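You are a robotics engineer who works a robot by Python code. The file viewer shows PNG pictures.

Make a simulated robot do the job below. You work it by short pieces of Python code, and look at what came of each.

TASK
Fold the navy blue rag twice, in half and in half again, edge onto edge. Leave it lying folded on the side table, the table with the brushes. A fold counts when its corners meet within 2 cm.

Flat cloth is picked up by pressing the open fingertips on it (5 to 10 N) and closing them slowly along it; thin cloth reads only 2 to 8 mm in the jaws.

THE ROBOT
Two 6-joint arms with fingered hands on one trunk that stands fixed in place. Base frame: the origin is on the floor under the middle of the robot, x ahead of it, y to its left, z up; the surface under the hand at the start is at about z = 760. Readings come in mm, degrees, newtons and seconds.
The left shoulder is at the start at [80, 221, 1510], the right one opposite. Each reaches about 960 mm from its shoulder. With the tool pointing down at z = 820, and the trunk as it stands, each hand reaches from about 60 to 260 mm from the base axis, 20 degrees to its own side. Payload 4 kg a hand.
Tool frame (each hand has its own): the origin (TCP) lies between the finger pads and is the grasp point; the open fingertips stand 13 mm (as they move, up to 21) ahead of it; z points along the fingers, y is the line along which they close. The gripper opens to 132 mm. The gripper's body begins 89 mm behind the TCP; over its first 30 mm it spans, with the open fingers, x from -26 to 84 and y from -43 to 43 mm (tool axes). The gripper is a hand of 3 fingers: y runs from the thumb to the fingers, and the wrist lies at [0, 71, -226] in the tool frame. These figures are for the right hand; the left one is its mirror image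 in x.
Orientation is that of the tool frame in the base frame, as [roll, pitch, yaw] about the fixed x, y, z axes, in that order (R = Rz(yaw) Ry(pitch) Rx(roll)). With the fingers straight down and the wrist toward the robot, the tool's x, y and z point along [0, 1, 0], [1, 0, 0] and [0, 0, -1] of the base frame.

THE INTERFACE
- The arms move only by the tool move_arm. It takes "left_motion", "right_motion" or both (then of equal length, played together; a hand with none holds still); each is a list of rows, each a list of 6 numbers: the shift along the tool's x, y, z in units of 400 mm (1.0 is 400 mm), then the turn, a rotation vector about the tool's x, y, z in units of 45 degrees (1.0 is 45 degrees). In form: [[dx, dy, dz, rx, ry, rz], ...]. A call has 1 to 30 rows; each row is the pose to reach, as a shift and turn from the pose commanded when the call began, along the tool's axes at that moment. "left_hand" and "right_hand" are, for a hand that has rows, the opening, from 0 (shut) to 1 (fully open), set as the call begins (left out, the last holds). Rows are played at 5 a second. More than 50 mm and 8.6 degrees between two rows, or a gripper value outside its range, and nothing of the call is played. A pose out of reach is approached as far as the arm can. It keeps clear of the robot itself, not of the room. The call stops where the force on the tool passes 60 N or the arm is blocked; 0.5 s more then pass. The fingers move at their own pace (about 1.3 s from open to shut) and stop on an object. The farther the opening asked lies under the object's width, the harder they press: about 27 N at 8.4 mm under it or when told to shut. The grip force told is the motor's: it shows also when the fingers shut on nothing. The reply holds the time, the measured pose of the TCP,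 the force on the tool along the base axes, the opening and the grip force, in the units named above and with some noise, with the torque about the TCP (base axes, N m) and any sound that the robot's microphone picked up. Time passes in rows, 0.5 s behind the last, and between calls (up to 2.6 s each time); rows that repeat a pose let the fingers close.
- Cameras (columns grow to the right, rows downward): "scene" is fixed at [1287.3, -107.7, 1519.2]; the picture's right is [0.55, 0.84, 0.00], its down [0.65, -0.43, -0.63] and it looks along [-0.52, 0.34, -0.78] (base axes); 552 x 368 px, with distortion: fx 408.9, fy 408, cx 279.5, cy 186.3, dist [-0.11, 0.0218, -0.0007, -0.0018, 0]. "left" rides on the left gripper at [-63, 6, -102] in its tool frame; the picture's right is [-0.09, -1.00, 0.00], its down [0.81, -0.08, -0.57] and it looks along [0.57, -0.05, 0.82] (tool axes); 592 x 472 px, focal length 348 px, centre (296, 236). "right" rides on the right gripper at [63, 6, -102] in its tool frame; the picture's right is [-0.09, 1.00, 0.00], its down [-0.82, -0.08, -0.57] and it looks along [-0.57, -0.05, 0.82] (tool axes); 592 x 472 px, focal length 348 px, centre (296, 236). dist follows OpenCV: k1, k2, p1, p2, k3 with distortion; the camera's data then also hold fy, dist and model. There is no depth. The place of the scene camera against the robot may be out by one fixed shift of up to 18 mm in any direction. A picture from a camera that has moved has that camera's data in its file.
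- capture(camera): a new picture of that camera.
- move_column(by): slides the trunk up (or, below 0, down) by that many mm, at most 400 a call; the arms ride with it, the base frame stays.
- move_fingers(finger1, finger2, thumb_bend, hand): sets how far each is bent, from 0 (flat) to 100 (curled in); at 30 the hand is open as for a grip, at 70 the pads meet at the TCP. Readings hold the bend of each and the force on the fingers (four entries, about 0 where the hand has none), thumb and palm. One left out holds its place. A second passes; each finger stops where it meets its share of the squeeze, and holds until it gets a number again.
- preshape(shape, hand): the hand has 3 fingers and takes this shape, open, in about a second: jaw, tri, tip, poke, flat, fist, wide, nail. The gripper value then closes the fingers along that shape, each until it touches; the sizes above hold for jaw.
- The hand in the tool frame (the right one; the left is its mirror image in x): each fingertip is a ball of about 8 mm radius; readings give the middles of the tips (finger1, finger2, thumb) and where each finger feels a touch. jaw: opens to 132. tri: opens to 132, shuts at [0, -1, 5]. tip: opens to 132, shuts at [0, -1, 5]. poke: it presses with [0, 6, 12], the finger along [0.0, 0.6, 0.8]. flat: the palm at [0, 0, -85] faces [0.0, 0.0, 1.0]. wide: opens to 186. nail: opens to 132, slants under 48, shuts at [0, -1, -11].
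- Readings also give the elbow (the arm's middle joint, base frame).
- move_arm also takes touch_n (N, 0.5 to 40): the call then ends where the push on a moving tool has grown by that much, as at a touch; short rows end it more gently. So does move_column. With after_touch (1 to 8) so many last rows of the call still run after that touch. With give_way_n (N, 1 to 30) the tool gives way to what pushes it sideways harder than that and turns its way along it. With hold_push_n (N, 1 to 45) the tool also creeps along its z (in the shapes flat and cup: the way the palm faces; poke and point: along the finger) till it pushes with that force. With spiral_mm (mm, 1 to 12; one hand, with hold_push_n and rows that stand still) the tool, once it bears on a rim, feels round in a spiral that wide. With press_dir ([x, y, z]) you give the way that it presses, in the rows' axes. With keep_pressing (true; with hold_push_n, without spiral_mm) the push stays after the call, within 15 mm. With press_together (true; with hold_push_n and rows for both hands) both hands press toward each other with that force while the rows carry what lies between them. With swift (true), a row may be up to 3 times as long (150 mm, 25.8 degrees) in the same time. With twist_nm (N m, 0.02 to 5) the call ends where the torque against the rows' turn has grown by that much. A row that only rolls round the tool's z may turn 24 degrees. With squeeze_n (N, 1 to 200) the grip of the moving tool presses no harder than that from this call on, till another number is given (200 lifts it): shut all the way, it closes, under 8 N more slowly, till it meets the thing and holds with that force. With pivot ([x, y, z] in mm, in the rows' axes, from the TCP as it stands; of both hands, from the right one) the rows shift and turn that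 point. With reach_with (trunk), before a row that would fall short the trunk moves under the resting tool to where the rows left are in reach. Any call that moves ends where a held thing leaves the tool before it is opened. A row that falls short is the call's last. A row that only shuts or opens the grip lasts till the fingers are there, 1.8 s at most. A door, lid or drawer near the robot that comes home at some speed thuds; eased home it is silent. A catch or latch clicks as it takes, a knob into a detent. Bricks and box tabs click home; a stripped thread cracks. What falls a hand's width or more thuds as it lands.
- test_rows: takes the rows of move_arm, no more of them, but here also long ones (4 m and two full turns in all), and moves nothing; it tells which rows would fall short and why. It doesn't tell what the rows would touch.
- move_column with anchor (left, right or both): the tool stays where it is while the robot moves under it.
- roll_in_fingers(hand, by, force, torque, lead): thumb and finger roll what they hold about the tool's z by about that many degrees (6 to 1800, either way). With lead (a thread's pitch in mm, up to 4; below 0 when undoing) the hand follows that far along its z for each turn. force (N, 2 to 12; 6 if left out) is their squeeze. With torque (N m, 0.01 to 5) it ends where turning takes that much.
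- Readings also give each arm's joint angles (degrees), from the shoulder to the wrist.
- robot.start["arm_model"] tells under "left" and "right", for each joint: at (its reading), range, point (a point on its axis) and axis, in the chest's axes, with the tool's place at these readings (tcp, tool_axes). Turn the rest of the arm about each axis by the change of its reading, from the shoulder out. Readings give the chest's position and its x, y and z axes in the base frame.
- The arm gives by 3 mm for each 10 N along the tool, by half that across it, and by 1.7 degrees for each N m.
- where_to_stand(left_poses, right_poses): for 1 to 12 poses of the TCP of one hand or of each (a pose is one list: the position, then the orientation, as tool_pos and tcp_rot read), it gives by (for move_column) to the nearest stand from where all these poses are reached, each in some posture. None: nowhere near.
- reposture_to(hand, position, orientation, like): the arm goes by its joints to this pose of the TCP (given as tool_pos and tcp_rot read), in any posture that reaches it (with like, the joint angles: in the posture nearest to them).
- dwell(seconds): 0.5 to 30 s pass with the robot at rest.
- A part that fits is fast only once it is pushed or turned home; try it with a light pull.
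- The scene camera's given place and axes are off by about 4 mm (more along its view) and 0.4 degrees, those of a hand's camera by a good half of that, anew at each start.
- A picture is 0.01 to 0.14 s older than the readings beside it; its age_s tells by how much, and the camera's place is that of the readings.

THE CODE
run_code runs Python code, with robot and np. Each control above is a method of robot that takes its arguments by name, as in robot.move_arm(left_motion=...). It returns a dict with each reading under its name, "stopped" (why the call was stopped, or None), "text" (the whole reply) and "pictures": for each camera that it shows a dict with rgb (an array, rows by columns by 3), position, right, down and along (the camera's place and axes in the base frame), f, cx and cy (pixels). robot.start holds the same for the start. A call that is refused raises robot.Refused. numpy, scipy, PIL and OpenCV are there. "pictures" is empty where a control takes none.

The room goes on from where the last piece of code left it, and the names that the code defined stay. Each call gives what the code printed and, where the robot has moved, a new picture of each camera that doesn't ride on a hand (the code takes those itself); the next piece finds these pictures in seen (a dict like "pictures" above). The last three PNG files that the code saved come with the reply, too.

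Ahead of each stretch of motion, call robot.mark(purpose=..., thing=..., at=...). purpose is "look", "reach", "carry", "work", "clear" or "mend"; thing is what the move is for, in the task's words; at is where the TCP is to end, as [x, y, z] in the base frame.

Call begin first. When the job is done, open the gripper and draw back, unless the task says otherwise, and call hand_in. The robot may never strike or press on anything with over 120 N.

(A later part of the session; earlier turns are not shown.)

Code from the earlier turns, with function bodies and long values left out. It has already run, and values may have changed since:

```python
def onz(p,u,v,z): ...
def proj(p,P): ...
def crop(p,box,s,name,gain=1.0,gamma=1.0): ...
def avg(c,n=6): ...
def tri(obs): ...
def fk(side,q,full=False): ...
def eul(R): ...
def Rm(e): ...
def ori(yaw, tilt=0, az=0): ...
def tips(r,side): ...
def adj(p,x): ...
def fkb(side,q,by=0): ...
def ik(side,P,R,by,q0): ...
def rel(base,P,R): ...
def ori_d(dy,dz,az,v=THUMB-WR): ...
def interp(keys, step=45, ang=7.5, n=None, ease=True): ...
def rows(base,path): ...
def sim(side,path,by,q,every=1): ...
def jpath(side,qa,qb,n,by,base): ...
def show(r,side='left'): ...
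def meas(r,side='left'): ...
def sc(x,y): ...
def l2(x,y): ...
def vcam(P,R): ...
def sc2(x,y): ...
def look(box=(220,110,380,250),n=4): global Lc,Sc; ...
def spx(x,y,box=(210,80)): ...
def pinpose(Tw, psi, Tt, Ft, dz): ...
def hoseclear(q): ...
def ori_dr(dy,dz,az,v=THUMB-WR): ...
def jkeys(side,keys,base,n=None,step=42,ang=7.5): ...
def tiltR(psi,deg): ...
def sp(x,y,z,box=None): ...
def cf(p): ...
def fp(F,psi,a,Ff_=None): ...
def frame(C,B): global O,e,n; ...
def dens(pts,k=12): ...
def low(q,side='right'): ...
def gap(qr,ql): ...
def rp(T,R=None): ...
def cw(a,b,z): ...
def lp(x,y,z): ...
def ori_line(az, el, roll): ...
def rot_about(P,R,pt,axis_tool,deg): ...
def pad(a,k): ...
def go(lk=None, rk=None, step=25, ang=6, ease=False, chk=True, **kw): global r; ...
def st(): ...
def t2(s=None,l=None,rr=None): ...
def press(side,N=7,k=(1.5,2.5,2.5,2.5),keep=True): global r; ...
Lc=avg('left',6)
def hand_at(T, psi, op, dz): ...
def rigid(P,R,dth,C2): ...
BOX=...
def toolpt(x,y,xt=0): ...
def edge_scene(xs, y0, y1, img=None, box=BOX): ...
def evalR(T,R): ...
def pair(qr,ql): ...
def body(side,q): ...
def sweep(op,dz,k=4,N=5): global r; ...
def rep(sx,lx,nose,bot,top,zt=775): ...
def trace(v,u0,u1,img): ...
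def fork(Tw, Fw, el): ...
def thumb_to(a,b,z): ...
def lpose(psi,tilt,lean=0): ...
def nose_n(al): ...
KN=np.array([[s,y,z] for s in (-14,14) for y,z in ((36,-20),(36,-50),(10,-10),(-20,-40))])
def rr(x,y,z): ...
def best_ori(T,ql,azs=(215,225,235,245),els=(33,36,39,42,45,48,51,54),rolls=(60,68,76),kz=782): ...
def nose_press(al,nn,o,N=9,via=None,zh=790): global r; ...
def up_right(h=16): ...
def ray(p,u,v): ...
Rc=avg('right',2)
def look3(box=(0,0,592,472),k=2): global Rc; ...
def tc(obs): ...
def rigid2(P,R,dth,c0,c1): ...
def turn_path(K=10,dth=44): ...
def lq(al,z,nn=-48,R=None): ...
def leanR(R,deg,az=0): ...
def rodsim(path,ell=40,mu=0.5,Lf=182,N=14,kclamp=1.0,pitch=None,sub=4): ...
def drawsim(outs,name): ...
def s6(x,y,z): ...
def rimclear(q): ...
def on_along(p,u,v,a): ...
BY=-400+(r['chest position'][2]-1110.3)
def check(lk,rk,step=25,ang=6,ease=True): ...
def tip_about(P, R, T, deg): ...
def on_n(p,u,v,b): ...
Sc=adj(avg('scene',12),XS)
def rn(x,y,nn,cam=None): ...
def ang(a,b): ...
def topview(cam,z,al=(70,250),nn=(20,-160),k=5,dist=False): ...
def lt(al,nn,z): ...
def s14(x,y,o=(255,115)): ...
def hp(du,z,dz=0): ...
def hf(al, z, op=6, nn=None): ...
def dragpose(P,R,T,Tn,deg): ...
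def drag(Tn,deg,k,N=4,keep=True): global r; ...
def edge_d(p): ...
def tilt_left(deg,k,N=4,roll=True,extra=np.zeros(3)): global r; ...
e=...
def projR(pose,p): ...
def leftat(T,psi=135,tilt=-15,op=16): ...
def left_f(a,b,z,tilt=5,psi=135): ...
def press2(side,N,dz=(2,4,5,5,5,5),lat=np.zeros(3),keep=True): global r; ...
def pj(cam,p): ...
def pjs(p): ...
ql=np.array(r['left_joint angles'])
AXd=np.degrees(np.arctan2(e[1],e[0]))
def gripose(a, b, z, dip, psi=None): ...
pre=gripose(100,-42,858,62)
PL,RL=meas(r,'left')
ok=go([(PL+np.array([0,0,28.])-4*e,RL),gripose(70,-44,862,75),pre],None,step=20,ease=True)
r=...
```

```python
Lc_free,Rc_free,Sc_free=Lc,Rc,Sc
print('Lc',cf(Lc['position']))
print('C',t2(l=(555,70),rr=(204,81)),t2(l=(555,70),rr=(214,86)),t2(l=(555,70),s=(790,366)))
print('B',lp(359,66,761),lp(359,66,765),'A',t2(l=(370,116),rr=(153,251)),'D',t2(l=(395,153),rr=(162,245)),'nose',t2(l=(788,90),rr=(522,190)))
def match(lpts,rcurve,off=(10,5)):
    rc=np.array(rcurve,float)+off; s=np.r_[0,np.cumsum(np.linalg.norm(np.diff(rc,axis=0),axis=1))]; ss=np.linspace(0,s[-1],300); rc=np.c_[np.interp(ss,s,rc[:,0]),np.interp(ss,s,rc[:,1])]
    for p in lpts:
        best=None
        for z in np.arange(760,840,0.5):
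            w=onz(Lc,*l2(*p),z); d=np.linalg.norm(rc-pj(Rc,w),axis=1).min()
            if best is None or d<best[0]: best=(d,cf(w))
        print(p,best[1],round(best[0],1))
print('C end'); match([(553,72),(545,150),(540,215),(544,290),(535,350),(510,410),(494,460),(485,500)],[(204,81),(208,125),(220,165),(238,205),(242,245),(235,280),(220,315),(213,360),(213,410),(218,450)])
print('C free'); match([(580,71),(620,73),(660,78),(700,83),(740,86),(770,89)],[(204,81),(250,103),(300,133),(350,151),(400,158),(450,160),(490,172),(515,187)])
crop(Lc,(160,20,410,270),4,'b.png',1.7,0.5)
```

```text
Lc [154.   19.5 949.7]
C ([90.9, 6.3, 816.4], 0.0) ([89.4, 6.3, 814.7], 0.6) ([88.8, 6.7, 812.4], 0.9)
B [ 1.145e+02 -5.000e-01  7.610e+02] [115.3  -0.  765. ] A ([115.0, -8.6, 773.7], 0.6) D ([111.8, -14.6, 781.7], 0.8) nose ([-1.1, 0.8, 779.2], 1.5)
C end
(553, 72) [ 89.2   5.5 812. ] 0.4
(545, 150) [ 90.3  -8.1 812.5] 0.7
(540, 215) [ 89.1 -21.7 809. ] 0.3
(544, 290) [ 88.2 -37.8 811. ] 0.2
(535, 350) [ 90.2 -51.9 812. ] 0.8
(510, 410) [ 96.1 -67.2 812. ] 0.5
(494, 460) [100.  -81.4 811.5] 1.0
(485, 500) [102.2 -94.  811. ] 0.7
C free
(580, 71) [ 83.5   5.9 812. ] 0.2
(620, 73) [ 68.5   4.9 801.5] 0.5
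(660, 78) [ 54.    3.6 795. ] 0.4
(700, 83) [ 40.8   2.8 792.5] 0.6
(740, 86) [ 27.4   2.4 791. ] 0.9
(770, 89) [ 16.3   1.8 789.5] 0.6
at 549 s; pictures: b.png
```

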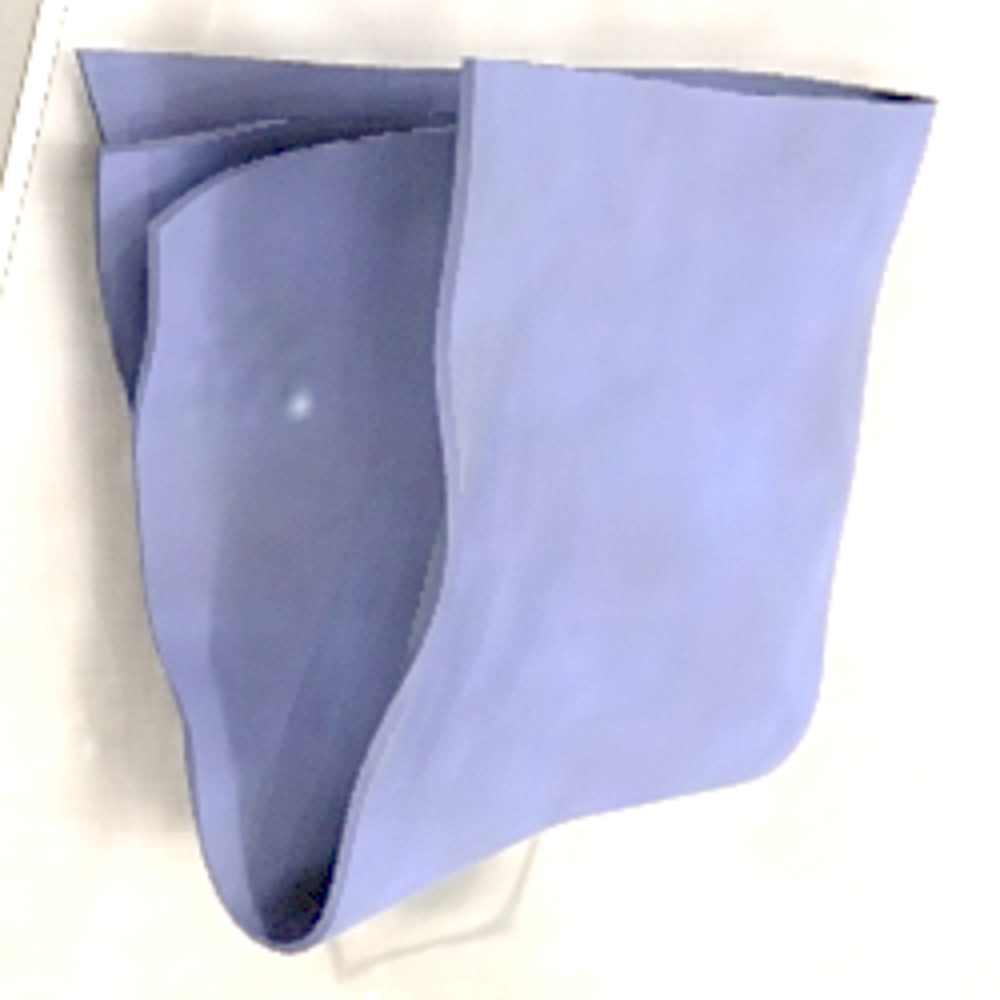

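```python
DIP=56; u=np.array([np.cos(np.radians(DIP)),np.sin(np.radians(DIP))])
EDGE=np.array([88.7,810.5]); NG=-32
p1=EDGE+10*u; p0=EDGE+28*u
robot.mark(purpose='reach',thing='navy blue rag',at=gripose(*(EDGE-17.5*u)[:1],NG,(EDGE-17.5*u)[1],DIP)[0].round().tolist())
ok=go([gripose(p0[0],NG-2,p0[1]+4,DIP+1),gripose(p1[0],NG,p1[1],DIP)],None,step=8,ease=True,left_hand=0.19)
print(r['left_fingertips'],r['left_grip_width'])
look3()
```

```text
rows 8 err 0.0 gap 46.0 hose 112.0 low 869.0
t 551.2 None L [[111.9, -18.6, 807.6], [112.8, -42.0, 807.1], [79.9, -30.7, 831.2]] [-0.5, 0.6, 0.0] R thumb [106.9, -109.5, 823.1] [-0.1, 0.7, 0.0]
[[-11.7, 19.8, 4.6], [11.7, 20.8, 4.6], [0.4, -19.9, 3.2]] 25.9
at 551 s; pictures: scene, b.png, c.png, a.png
```

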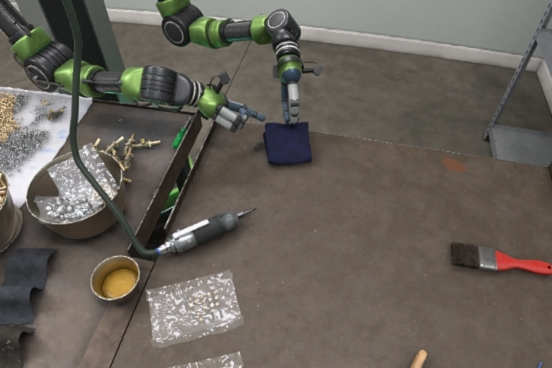

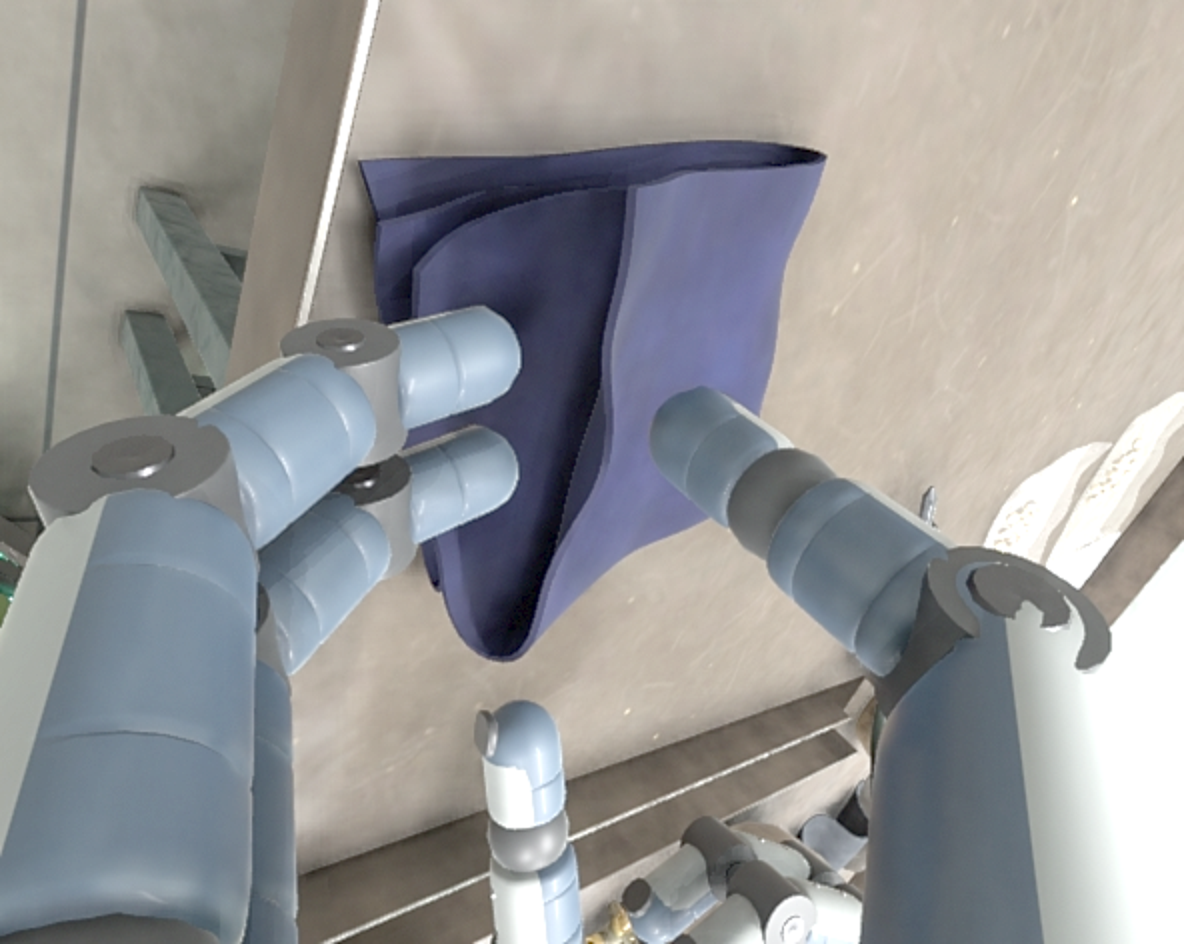

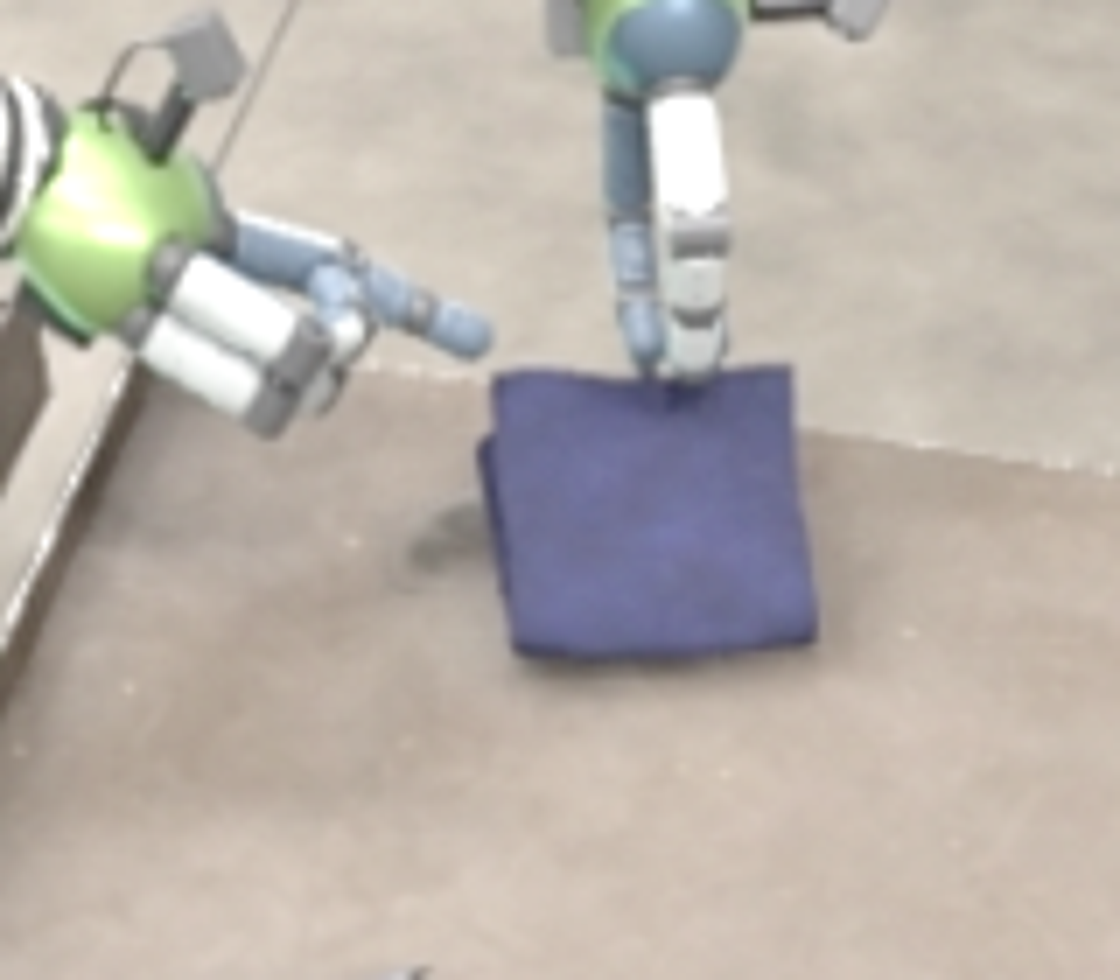

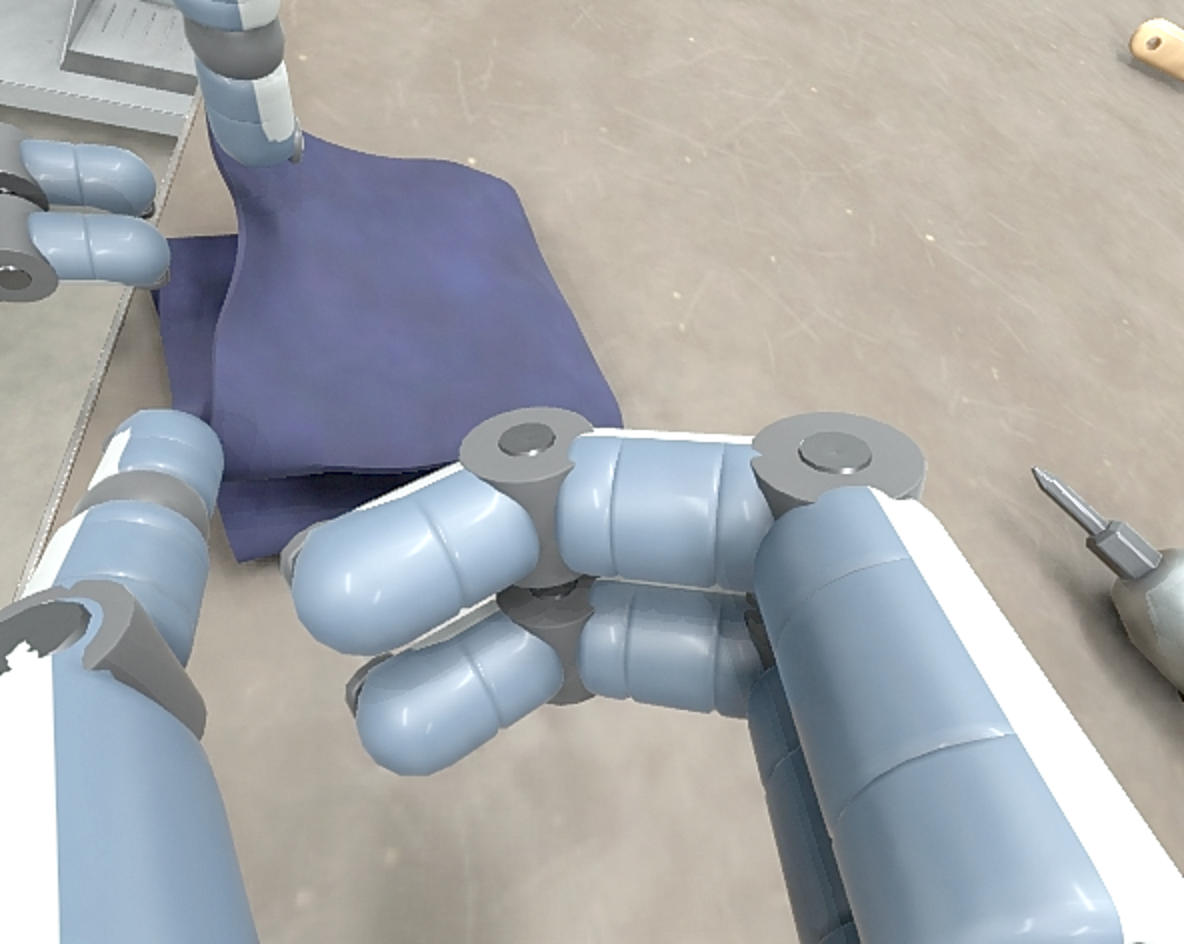

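```python
def tt(obs): 
    X,res=tri([(c,*l2(*p)) for c,p in obs]); return cf(X).tolist(),res
print('C',tt([(Lc,(631,187)),(Lc_free,(555,70)),(Rc,(214,86))]))
print('B',tt([(Lc,(360,160)),(Lc_free,(359,66))]),'A',tt([(Lc,(378,221)),(Lc_free,(370,116))]),'D',tt([(Lc,(416,269)),(Lc_free,(397,153))]),'nose',tt([(Lc,(826,157)),(Lc_free,(788,90))]))
match([(631,187),(622,270),(608,350),(606,420),(603,475),(575,530),(548,585)],[(204,81),(208,125),(220,165),(238,205),(242,245),(235,280),(220,315),(213,360),(213,410),(218,450)])
PL,RL=meas(r,'left'); print('contact pt',cf(PL+RL@np.array([0,-1,5.])),'z',(RL[:,2]@e).round(3),RL[2,2].round(3))
crop(Lc,(170,60,430,340),4,'b.png',1.7,0.5)
```

```text
C ([88.9, 7.0, 814.6], [1.3, 1.3, 0.1])
B ([114.2, 0.9, 764.7], [1.4, 1.4]) A ([114.2, -8.2, 771.6], [1.3, 1.3]) D ([111.5, -13.9, 782.6], [1.2, 1.2]) nose ([6.6, 2.4, 786.2], [1.1, 1.1])
(631, 187) [ 87.8   7.7 814.5] 4.5
(622, 270) [ 89.6  -4.3 817. ] 0.3
(608, 350) [ 90.2 -18.5 816.5] 1.2
(606, 420) [ 89.2 -32.6 817. ] 0.9
(603, 475) [ 88.3 -45.4 817. ] 0.8
(575, 530) [ 91.9 -59.9 814.5] 1.0
(548, 585) [ 97.6 -73.  814.5] 1.6
contact pt [ 94.5 -30.3 819. ] z -0.564 -0.826
at 551 s; pictures: b.png
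```

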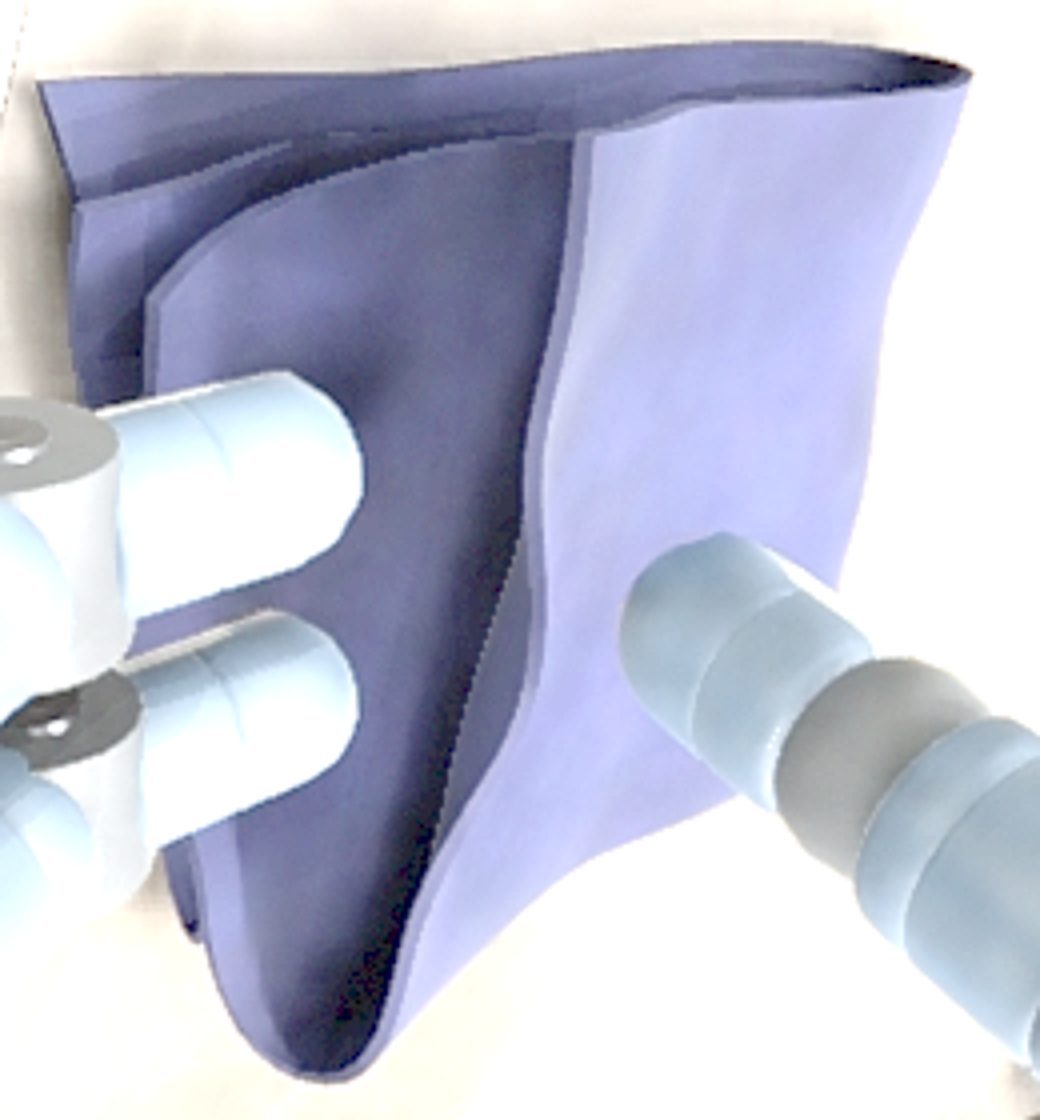

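```python
print('pred in Rc',[pj(Rc,t).tolist() for t in tips(r,'left')],'pred in Lc',[pj(Lc,t).tolist() for t in tips(r,'left')])
print('right thumb in Lc',pj(Lc,tips(r,'right')[2]),'in Rc',pj(Rc,tips(r,'right')[2]))
from PIL import Image, ImageDraw
crop(Rc,(0,30,170,170),6,'a.png',1.4,0.6)
im=Image.open('a.png').convert('RGB'); d=ImageDraw.Draw(im)
for t in tips(r,'left'):
    p=pj(Rc,t); x,y=(p[0]/2-0)*6,(p[1]/2-30)*6; dist=(t-np.array(Rc['position']))@np.array(Rc['along']); rad=348*9/dist*6
    d.ellipse([x-rad,y-rad,x+rad,y+rad],outline=(255,0,0))
im.save('a.png')
crop(Lc,(150,130,400,420),3,'b.png',1.3,0.7)
im=Image.open('b.png').convert('RGB'); d=ImageDraw.Draw(im)
for t in list(tips(r,'left'))+[tips(r,'right')[2]]:
    p=pj(Lc,t); x,y=(p[0]/2-150)*3,(p[1]/2-130)*3; dist=(t-np.array(Lc['position']))@np.array(Lc['along']); rad=348*9/dist*3
    d.ellipse([x-rad,y-rad,x+rad,y+rad],outline=(255,0,0))
im.save('b.png')
```

```text
pred in Rc [[132.0, 180.0], [140.0, 253.0], [268.0, 127.0]] pred in Lc [[470.0, 352.0], [466.0, 467.0], [696.0, 436.0]]
right thumb in Lc [524. 737.] in Rc [195. 462.]
at 551 s; pictures: a.png, b.png
```

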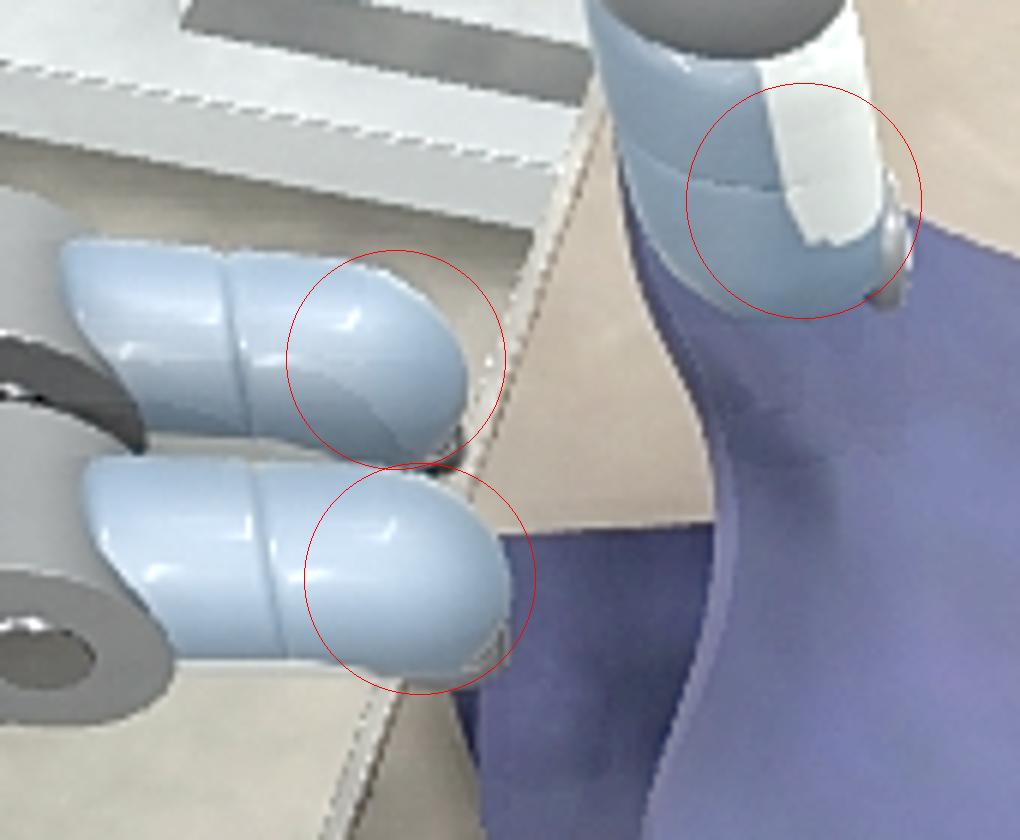

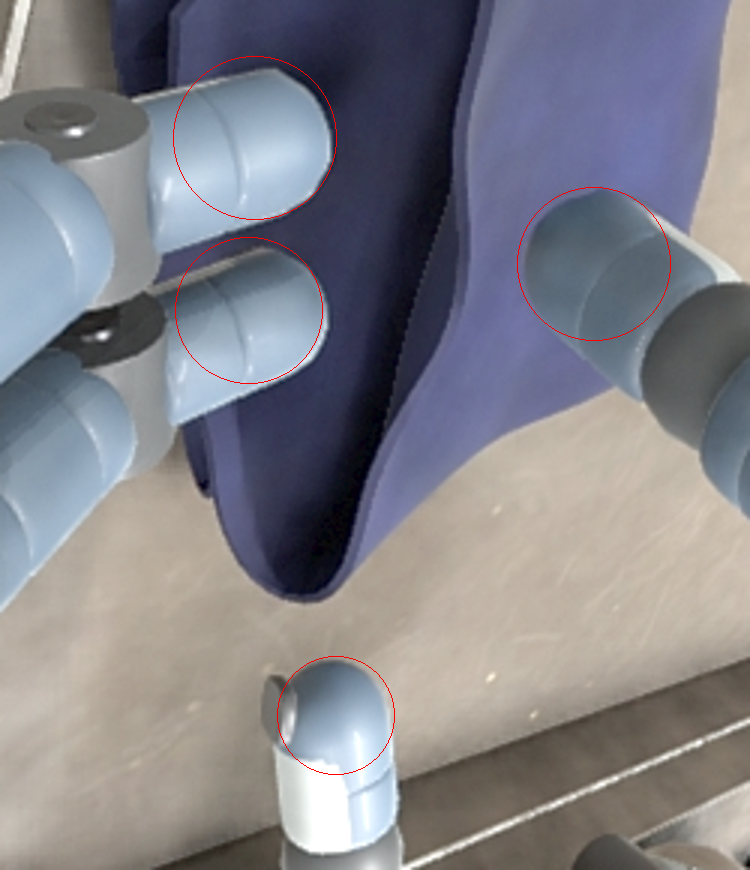

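```python
PL,RL=meas(r,'left')
tg=(PL+RL@np.array([0,-3,22.5]),RL)
ok=go([tg],None,step=7,ease=True)
r=robot.move_arm(left_motion=[[0]*6],left_hand=0,squeeze_n=10); show(r)
look3()
```

```text
rows 6 err 0.0 gap 49.0 hose 112.0 low 869.0
t 552.9 None L [[97.4, -19.9, 789.2], [96.9, -43.2, 788.1], [63.1, -32.0, 813.8]] [-0.3, 0.4, -1.2] R thumb [106.8, -109.6, 823.1] [-1.2, 0.5, 0.0]
t 554.6 stopped None
  tool_pos [673.6, 356.3, 804.2]
  tcp_rot [-145.7, -0.2, -115.8]
  contact_force [0.2, 0.9, -0.4]
  grip_width 0.1
  finger_force 5.5
  finger forces [0.0, 0.1, 0.0, 0.0, 0.0, 0.1]
  fingertips [[-11.6, 6.1, 7.4], [12.4, 5.9, 7.1], [-0.2, -9.1, 6.7]]
  joint angles [26.9, 15.6, 0.0, 90.5, 61.3, -60.9, 119.0]
  elbow [201.2, 281.9, 893.6]
  tips [[677.9, 367.1, 794.6], [667.4, 345.5, 795.1], [683.9, 351.6, 803.8]] chest [2.5, 2.6, 1245.1]
["left joints allow a turn about the tool's z of: [90.0, -40.0]"]
at 555 s; pictures: scene, b.png, c.png, a.png
```

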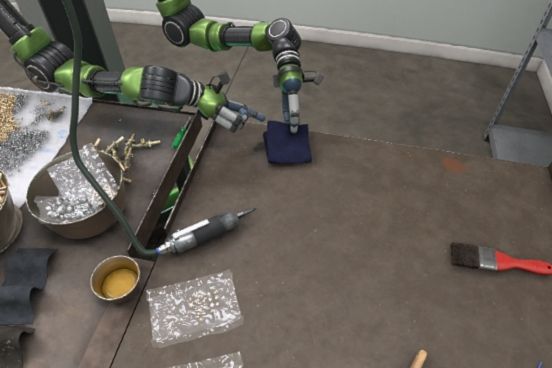

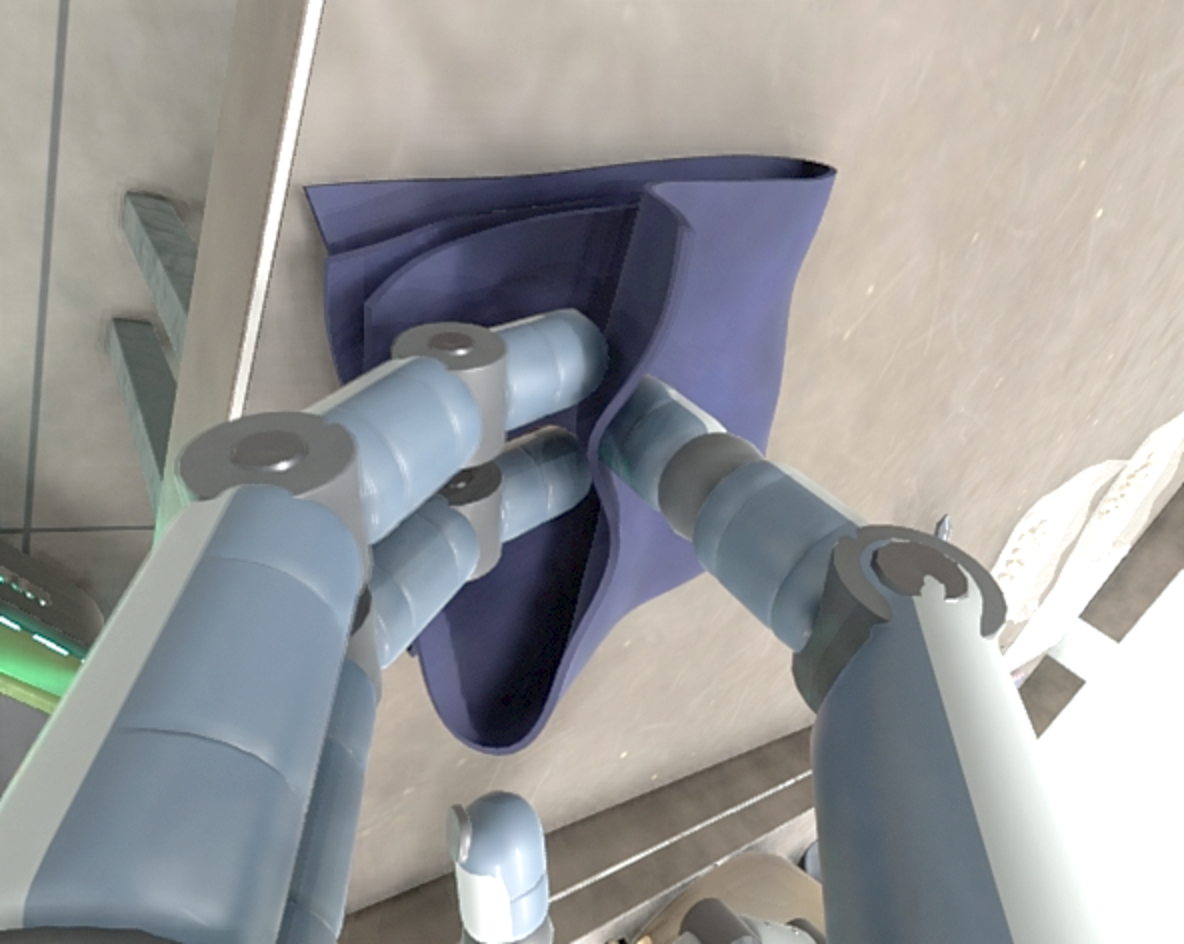

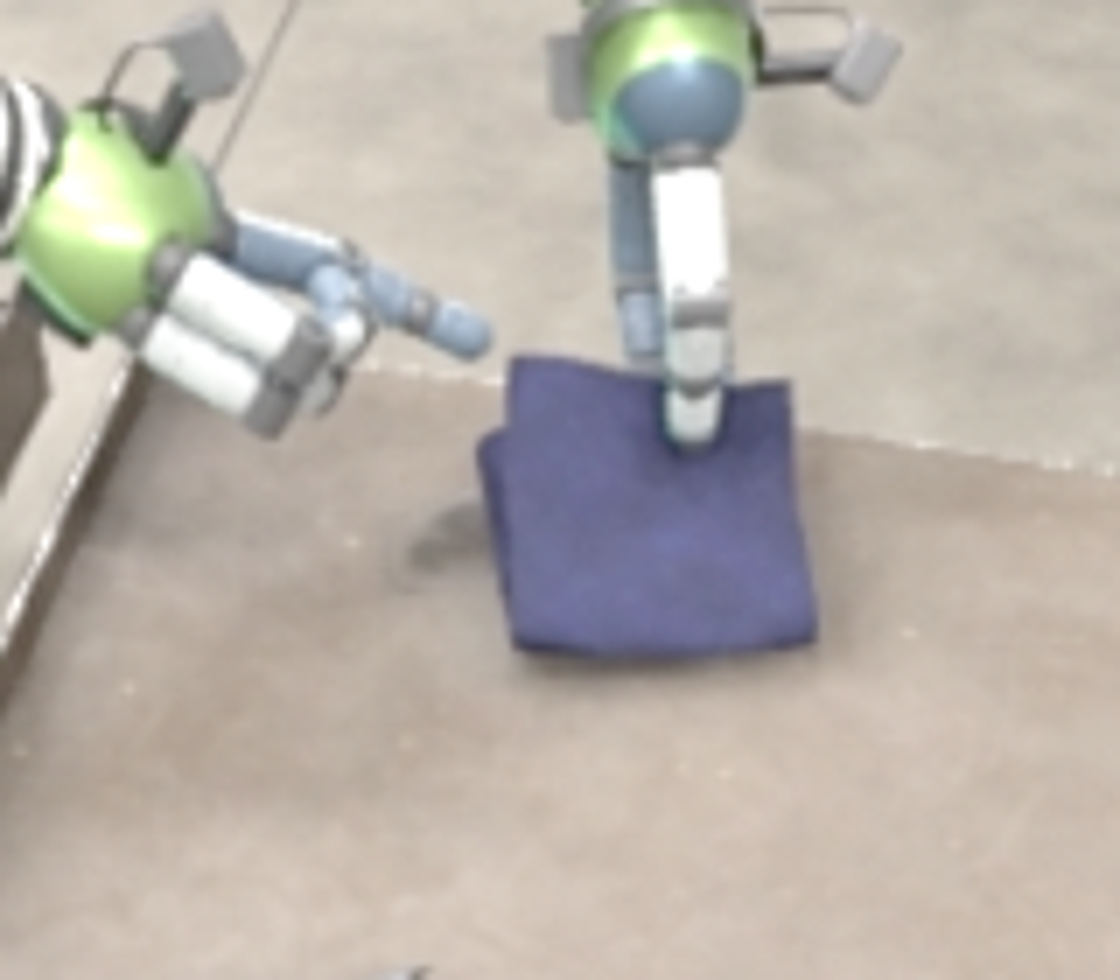

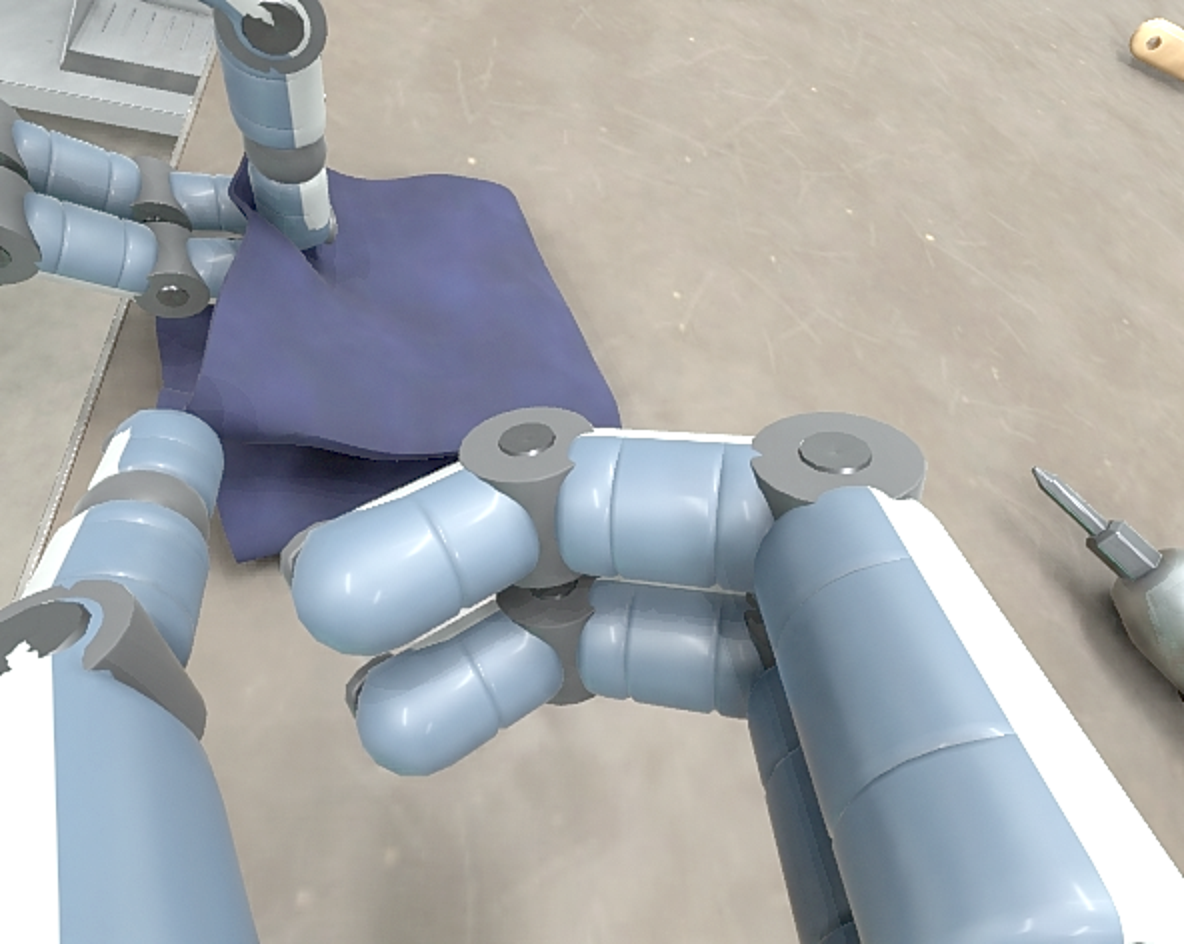

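```python
CP=np.array([0,-1.5,7.])
def gp(a,b,z,dip):
    R=tiltR(AXd,-(90-dip)); return (cw(a,b,z)-R@CP,R)
PL,RL=meas(r,'left'); print('G',cf(PL+RL@CP))
ql=np.array(r['left_joint angles']); qr=np.array(r['right_joint angles'])
top=gp(-33,-32,845,35); qT,er=ik('left',*top,BY,ql); print(er,qT.round())
for az in (220,230,240,250):
    for el in (24,30,36):
        ps=rp(cw(14,-34,774),ori_line(az,el,92)); q,e2=ik('right',*ps,BY,qr)
        F=[cf(ps[0]+ps[1]@np.array(t)).tolist() for t in r['right_fingertips'][:2]]
        print(az,el,round(e2,1),'gap',pair(q,qT)[:2],'rim',rimclear(q),'hose',hoseclear(q)[0],'low',low(q),'kn',round((ps[0]+KN@ps[1].T)[:,2].min()),F,[cf(k).round().tolist() for k in ps[0]+KN@ps[1].T][:3])
```

```text
G [ 78.4 -31.6 799.3]
3.6593030686591085e-13 [ 21.  23.   0.  75.  90. -46.  96.]
220 24 0.0 gap (26, 'thumb2') rim 45 hose 175 low 901 kn 787 [[20.4, -94.9, 813.4], [23.7, -103.5, 791.8]] [[-28.0, -138.0, 796.0], [-4.0, -153.0, 806.0], [-22.0, -113.0, 787.0]]
220 30 0.0 gap (17, 'cam') rim 71 hose 168 low 915 kn 793 [[18.6, -90.8, 819.3], [22.8, -101.5, 798.8]] [[-29.0, -136.0, 804.0], [-6.0, -149.0, 816.0], [-22.0, -111.0, 792.0]]
220 36 0.0 gap (6, 'cam') rim 95 hose 159 low 934 kn 798 [[16.5, -86.3, 824.7], [21.6, -98.8, 805.4]] [[-31.0, -132.0, 812.0], [-8.0, -145.0, 826.0], [-23.0, -109.0, 798.0]]
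230 24 0.0 gap (28, 'thumb2') rim 45 hose 143 low 908 kn 787 [[9.8, -95.1, 813.4], [11.5, -104.1, 791.8]] [[-46.0, -129.0, 796.0], [-24.0, -148.0, 806.0], [-35.0, -105.0, 787.0]]
230 30 0.0 gap (23, 'thumb2') rim 71 hose 139 low 921 kn 793 [[8.7, -90.8, 819.3], [10.9, -102.0, 798.8]] [[-46.0, -126.0, 804.0], [-25.0, -144.0, 816.0], [-35.0, -104.0, 792.0]]
230 36 0.0 gap (14, 'cam') rim 95 hose 132 low 940 kn 798 [[7.4, -85.9, 824.7], [10.2, -99.1, 805.4]] [[-47.0, -123.0, 812.0], [-27.0, -139.0, 826.0], [-36.0, -102.0, 798.0]]
240 24 0.0 gap (29, 'thumb2') rim 46 hose 101 low 944 kn 787 [[-0.8, -93.4, 813.4], [-0.7, -102.6, 791.8]] [[-61.0, -117.0, 796.0], [-44.0, -139.0, 806.0], [-46.0, -96.0, 787.0]]
240 30 0.0 gap (24, 'thumb2') rim 73 hose 102 low 949 kn 793 [[-1.1, -89.0, 819.3], [-0.8, -100.4, 798.8]] [[-62.0, -114.0, 804.0], [-44.0, -136.0, 816.0], [-46.0, -94.0, 792.0]]
240 36 0.0 gap (19, 'thumb2') rim 97 hose 95 low 973 kn 798 [[-1.5, -84.0, 824.7], [-1.1, -97.5, 805.4]] [[-62.0, -111.0, 812.0], [-44.0, -130.0, 826.0], [-47.0, -92.0, 798.0]]
250 24 20.3 gap (27, 'thumb') rim 56 hose 74 low 959 kn 787 [[-10.9, -89.9, 813.4], [-12.4, -99.1, 791.8]] [[-75.0, -103.0, 796.0], [-61.0, -128.0, 806.0], [-56.0, -84.0, 787.0]]
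250 30 17.4 gap (29, 'thumb') rim 79 hose 72 low 973 kn 793 [[-10.4, -85.5, 819.3], [-12.2, -96.8, 798.8]] [[-74.0, -100.0, 804.0], [-61.0, -124.0, 816.0], [-56.0, -83.0, 792.0]]
250 36 17.7 gap (26, 'thumb2') rim 98 hose 71 low 988 kn 798 [[-9.9, -80.5, 824.7], [-11.9, -93.9, 805.4]] [[-74.0, -97.0, 812.0], [-60.0, -119.0, 826.0], [-56.0, -81.0, 798.0]]
at 555 s; pictures: none, as the robot has not moved
```

```python
RQ5=ori_line(213,24,92)
top=gp(-26,-32,856,35); qT,er=ik('left',*top,BY,ql)
for T in [(60,-140,800),(40,-100,798),(28,-60,790),(25,-34,774)]:
    ps=rp(cw(*T),RQ5); q,e2=ik('right',*ps,BY,qr)
    print(T,round(e2,1),q.round().tolist(),'gap',pair(q,qT)[:2],'rim',rimclear(q),'hose',hoseclear(q)[0],'low',low(q),'kn',round((ps[0]+KN@ps[1].T)[:,2].min()),[cf(k).round().tolist() for k in ps[0]+KN@ps[1].T])
def arc(th,rad,dip,b=-32): return gp(-3+rad*np.cos(np.radians(th)),b,776+rad*np.sin(np.radians(th)),dip)
lk=[arc(35,84,52),arc(60,84,46),arc(85,84,40),top]
rk=[rp(cw(100,-140,818),ori_line(243,30,93)),rp(cw(62,-142,805),RQ5)]
_=check(lk,rk,step=14)
```

```text
(60, -140, 800) 0.0 [-43.0, 17.0, 0.0, 82.0, -3.0, -33.0, 94.0] gap (89, 'thumb') rim 27 hose 206 low 835 kn 813 [[31.0, -248.0, 822.0], [57.0, -260.0, 832.0], [34.0, -222.0, 813.0], [74.0, -209.0, 815.0], [26.0, -238.0, 848.0], [52.0, -250.0, 858.0], [29.0, -212.0, 838.0], [69.0, -198.0, 841.0]]
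(40, -100, 798) 0.0 [-42.0, 25.0, 0.0, 70.0, -2.0, -29.0, 94.0] gap (54, 'thumb') rim 45 hose 202 low 858 kn 811 [[11.0, -208.0, 820.0], [37.0, -220.0, 830.0], [14.0, -182.0, 811.0], [54.0, -169.0, 813.0], [6.0, -198.0, 846.0], [32.0, -210.0, 856.0], [9.0, -172.0, 836.0], [49.0, -158.0, 839.0]]
(28, -60, 790) 0.0 [-43.0, 33.0, 0.0, 55.0, -4.0, -22.0, 95.0] gap (35, 'thumb') rim 52 hose 202 low 880 kn 803 [[-1.0, -168.0, 812.0], [25.0, -180.0, 822.0], [2.0, -142.0, 803.0], [42.0, -129.0, 805.0], [-6.0, -158.0, 838.0], [20.0, -170.0, 848.0], [-3.0, -132.0, 828.0], [37.0, -118.0, 831.0]]
(25, -34, 774) 0.0 [-43.0, 41.0, 0.0, 39.0, -8.0, -14.0, 100.0] gap (26, 'cam') rim 45 hose 202 low 899 kn 787 [[-4.0, -142.0, 796.0], [22.0, -154.0, 806.0], [-1.0, -116.0, 787.0], [39.0, -103.0, 789.0], [-9.0, -132.0, 822.0], [16.0, -144.0, 832.0], [-6.0, -106.0, 812.0], [34.0, -92.0, 815.0]]
[82.0, -32.0, 808.0] [107.0, -113.0, 822.0] 0.0 0.0 (50, 'thumb') low 868 rim 74 hose 110 kn 845
[78.0, -32.0, 817.0] [106.0, -120.0, 821.0] 0.0 0.0 (57, 'thumb') low 861 rim 69 hose 111 kn 843
[72.0, -32.0, 828.0] [104.0, -130.0, 820.0] 0.0 0.0 (66, 'thumb') low 853 rim 64 hose 113 kn 841
[64.0, -32.0, 838.0] [102.0, -137.0, 819.0] 0.0 0.0 (74, 'thumb') low 847 rim 60 hose 115 kn 839
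[54.0, -32.0, 847.0] [98.0, -140.0, 818.0] 0.0 0.0 (80, 'thumb') low 843 rim 56 hose 120 kn 837
[44.0, -32.0, 853.0] [93.0, -142.0, 816.0] 0.0 0.0 (83, 'thumb') low 839 rim 52 hose 132 kn 834
[32.0, -32.0, 858.0] [87.0, -143.0, 814.0] 0.0 0.0 (86, 'thumb') low 836 rim 48 hose 145 kn 831
[20.0, -32.0, 862.0] [81.0, -144.0, 812.0] 0.0 0.0 (88, 'thumb') low 834 rim 44 hose 159 kn 828
[7.0, -32.0, 863.0] [75.0, -144.0, 810.0] 0.0 0.0 (89, 'thumb') low 833 rim 40 hose 174 kn 825
[-6.0, -32.0, 862.0] [69.0, -143.0, 808.0] 0.0 0.0 (90, 'thumb') low 833 rim 36 hose 190 kn 822
[-15.0, -32.0, 860.0] [64.0, -143.0, 806.0] 0.0 0.0 (89, 'thumb') low 834 rim 33 hose 201 kn 819
[-19.0, -32.0, 859.0] [62.0, -142.0, 805.0] 0.0 0.0 (89, 'thumb') low 834 rim 32 hose 206 kn 818
at 555 s; pictures: none, as the robot has not moved
```

```python
robot.mark(purpose='mend',thing='navy blue rag',at=top[0].round().tolist())
ok=go(lk,rk,step=12,ease=True)
print(r['left_grip_width'],r['left_finger_force'],r['left_fingertips'])
look3()
```

```text
rows 14 err 0.0 gap 49.0 hose 110.0 low 833.0
t 558.3 None L [[-22.7, -21.1, 852.1], [-23.3, -44.0, 853.0], [-28.4, -32.9, 862.9]] [0.1, 0.8, -0.8] R thumb [63.3, -141.7, 806.8] [0.2, -0.4, -0.6]
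0.1 10.3 [[-11.5, 5.4, 6.2], [11.4, 4.2, 6.1], [0.3, -6.8, 4.6]]
at 558 s; pictures: scene, b.png, c.png, a.png
```

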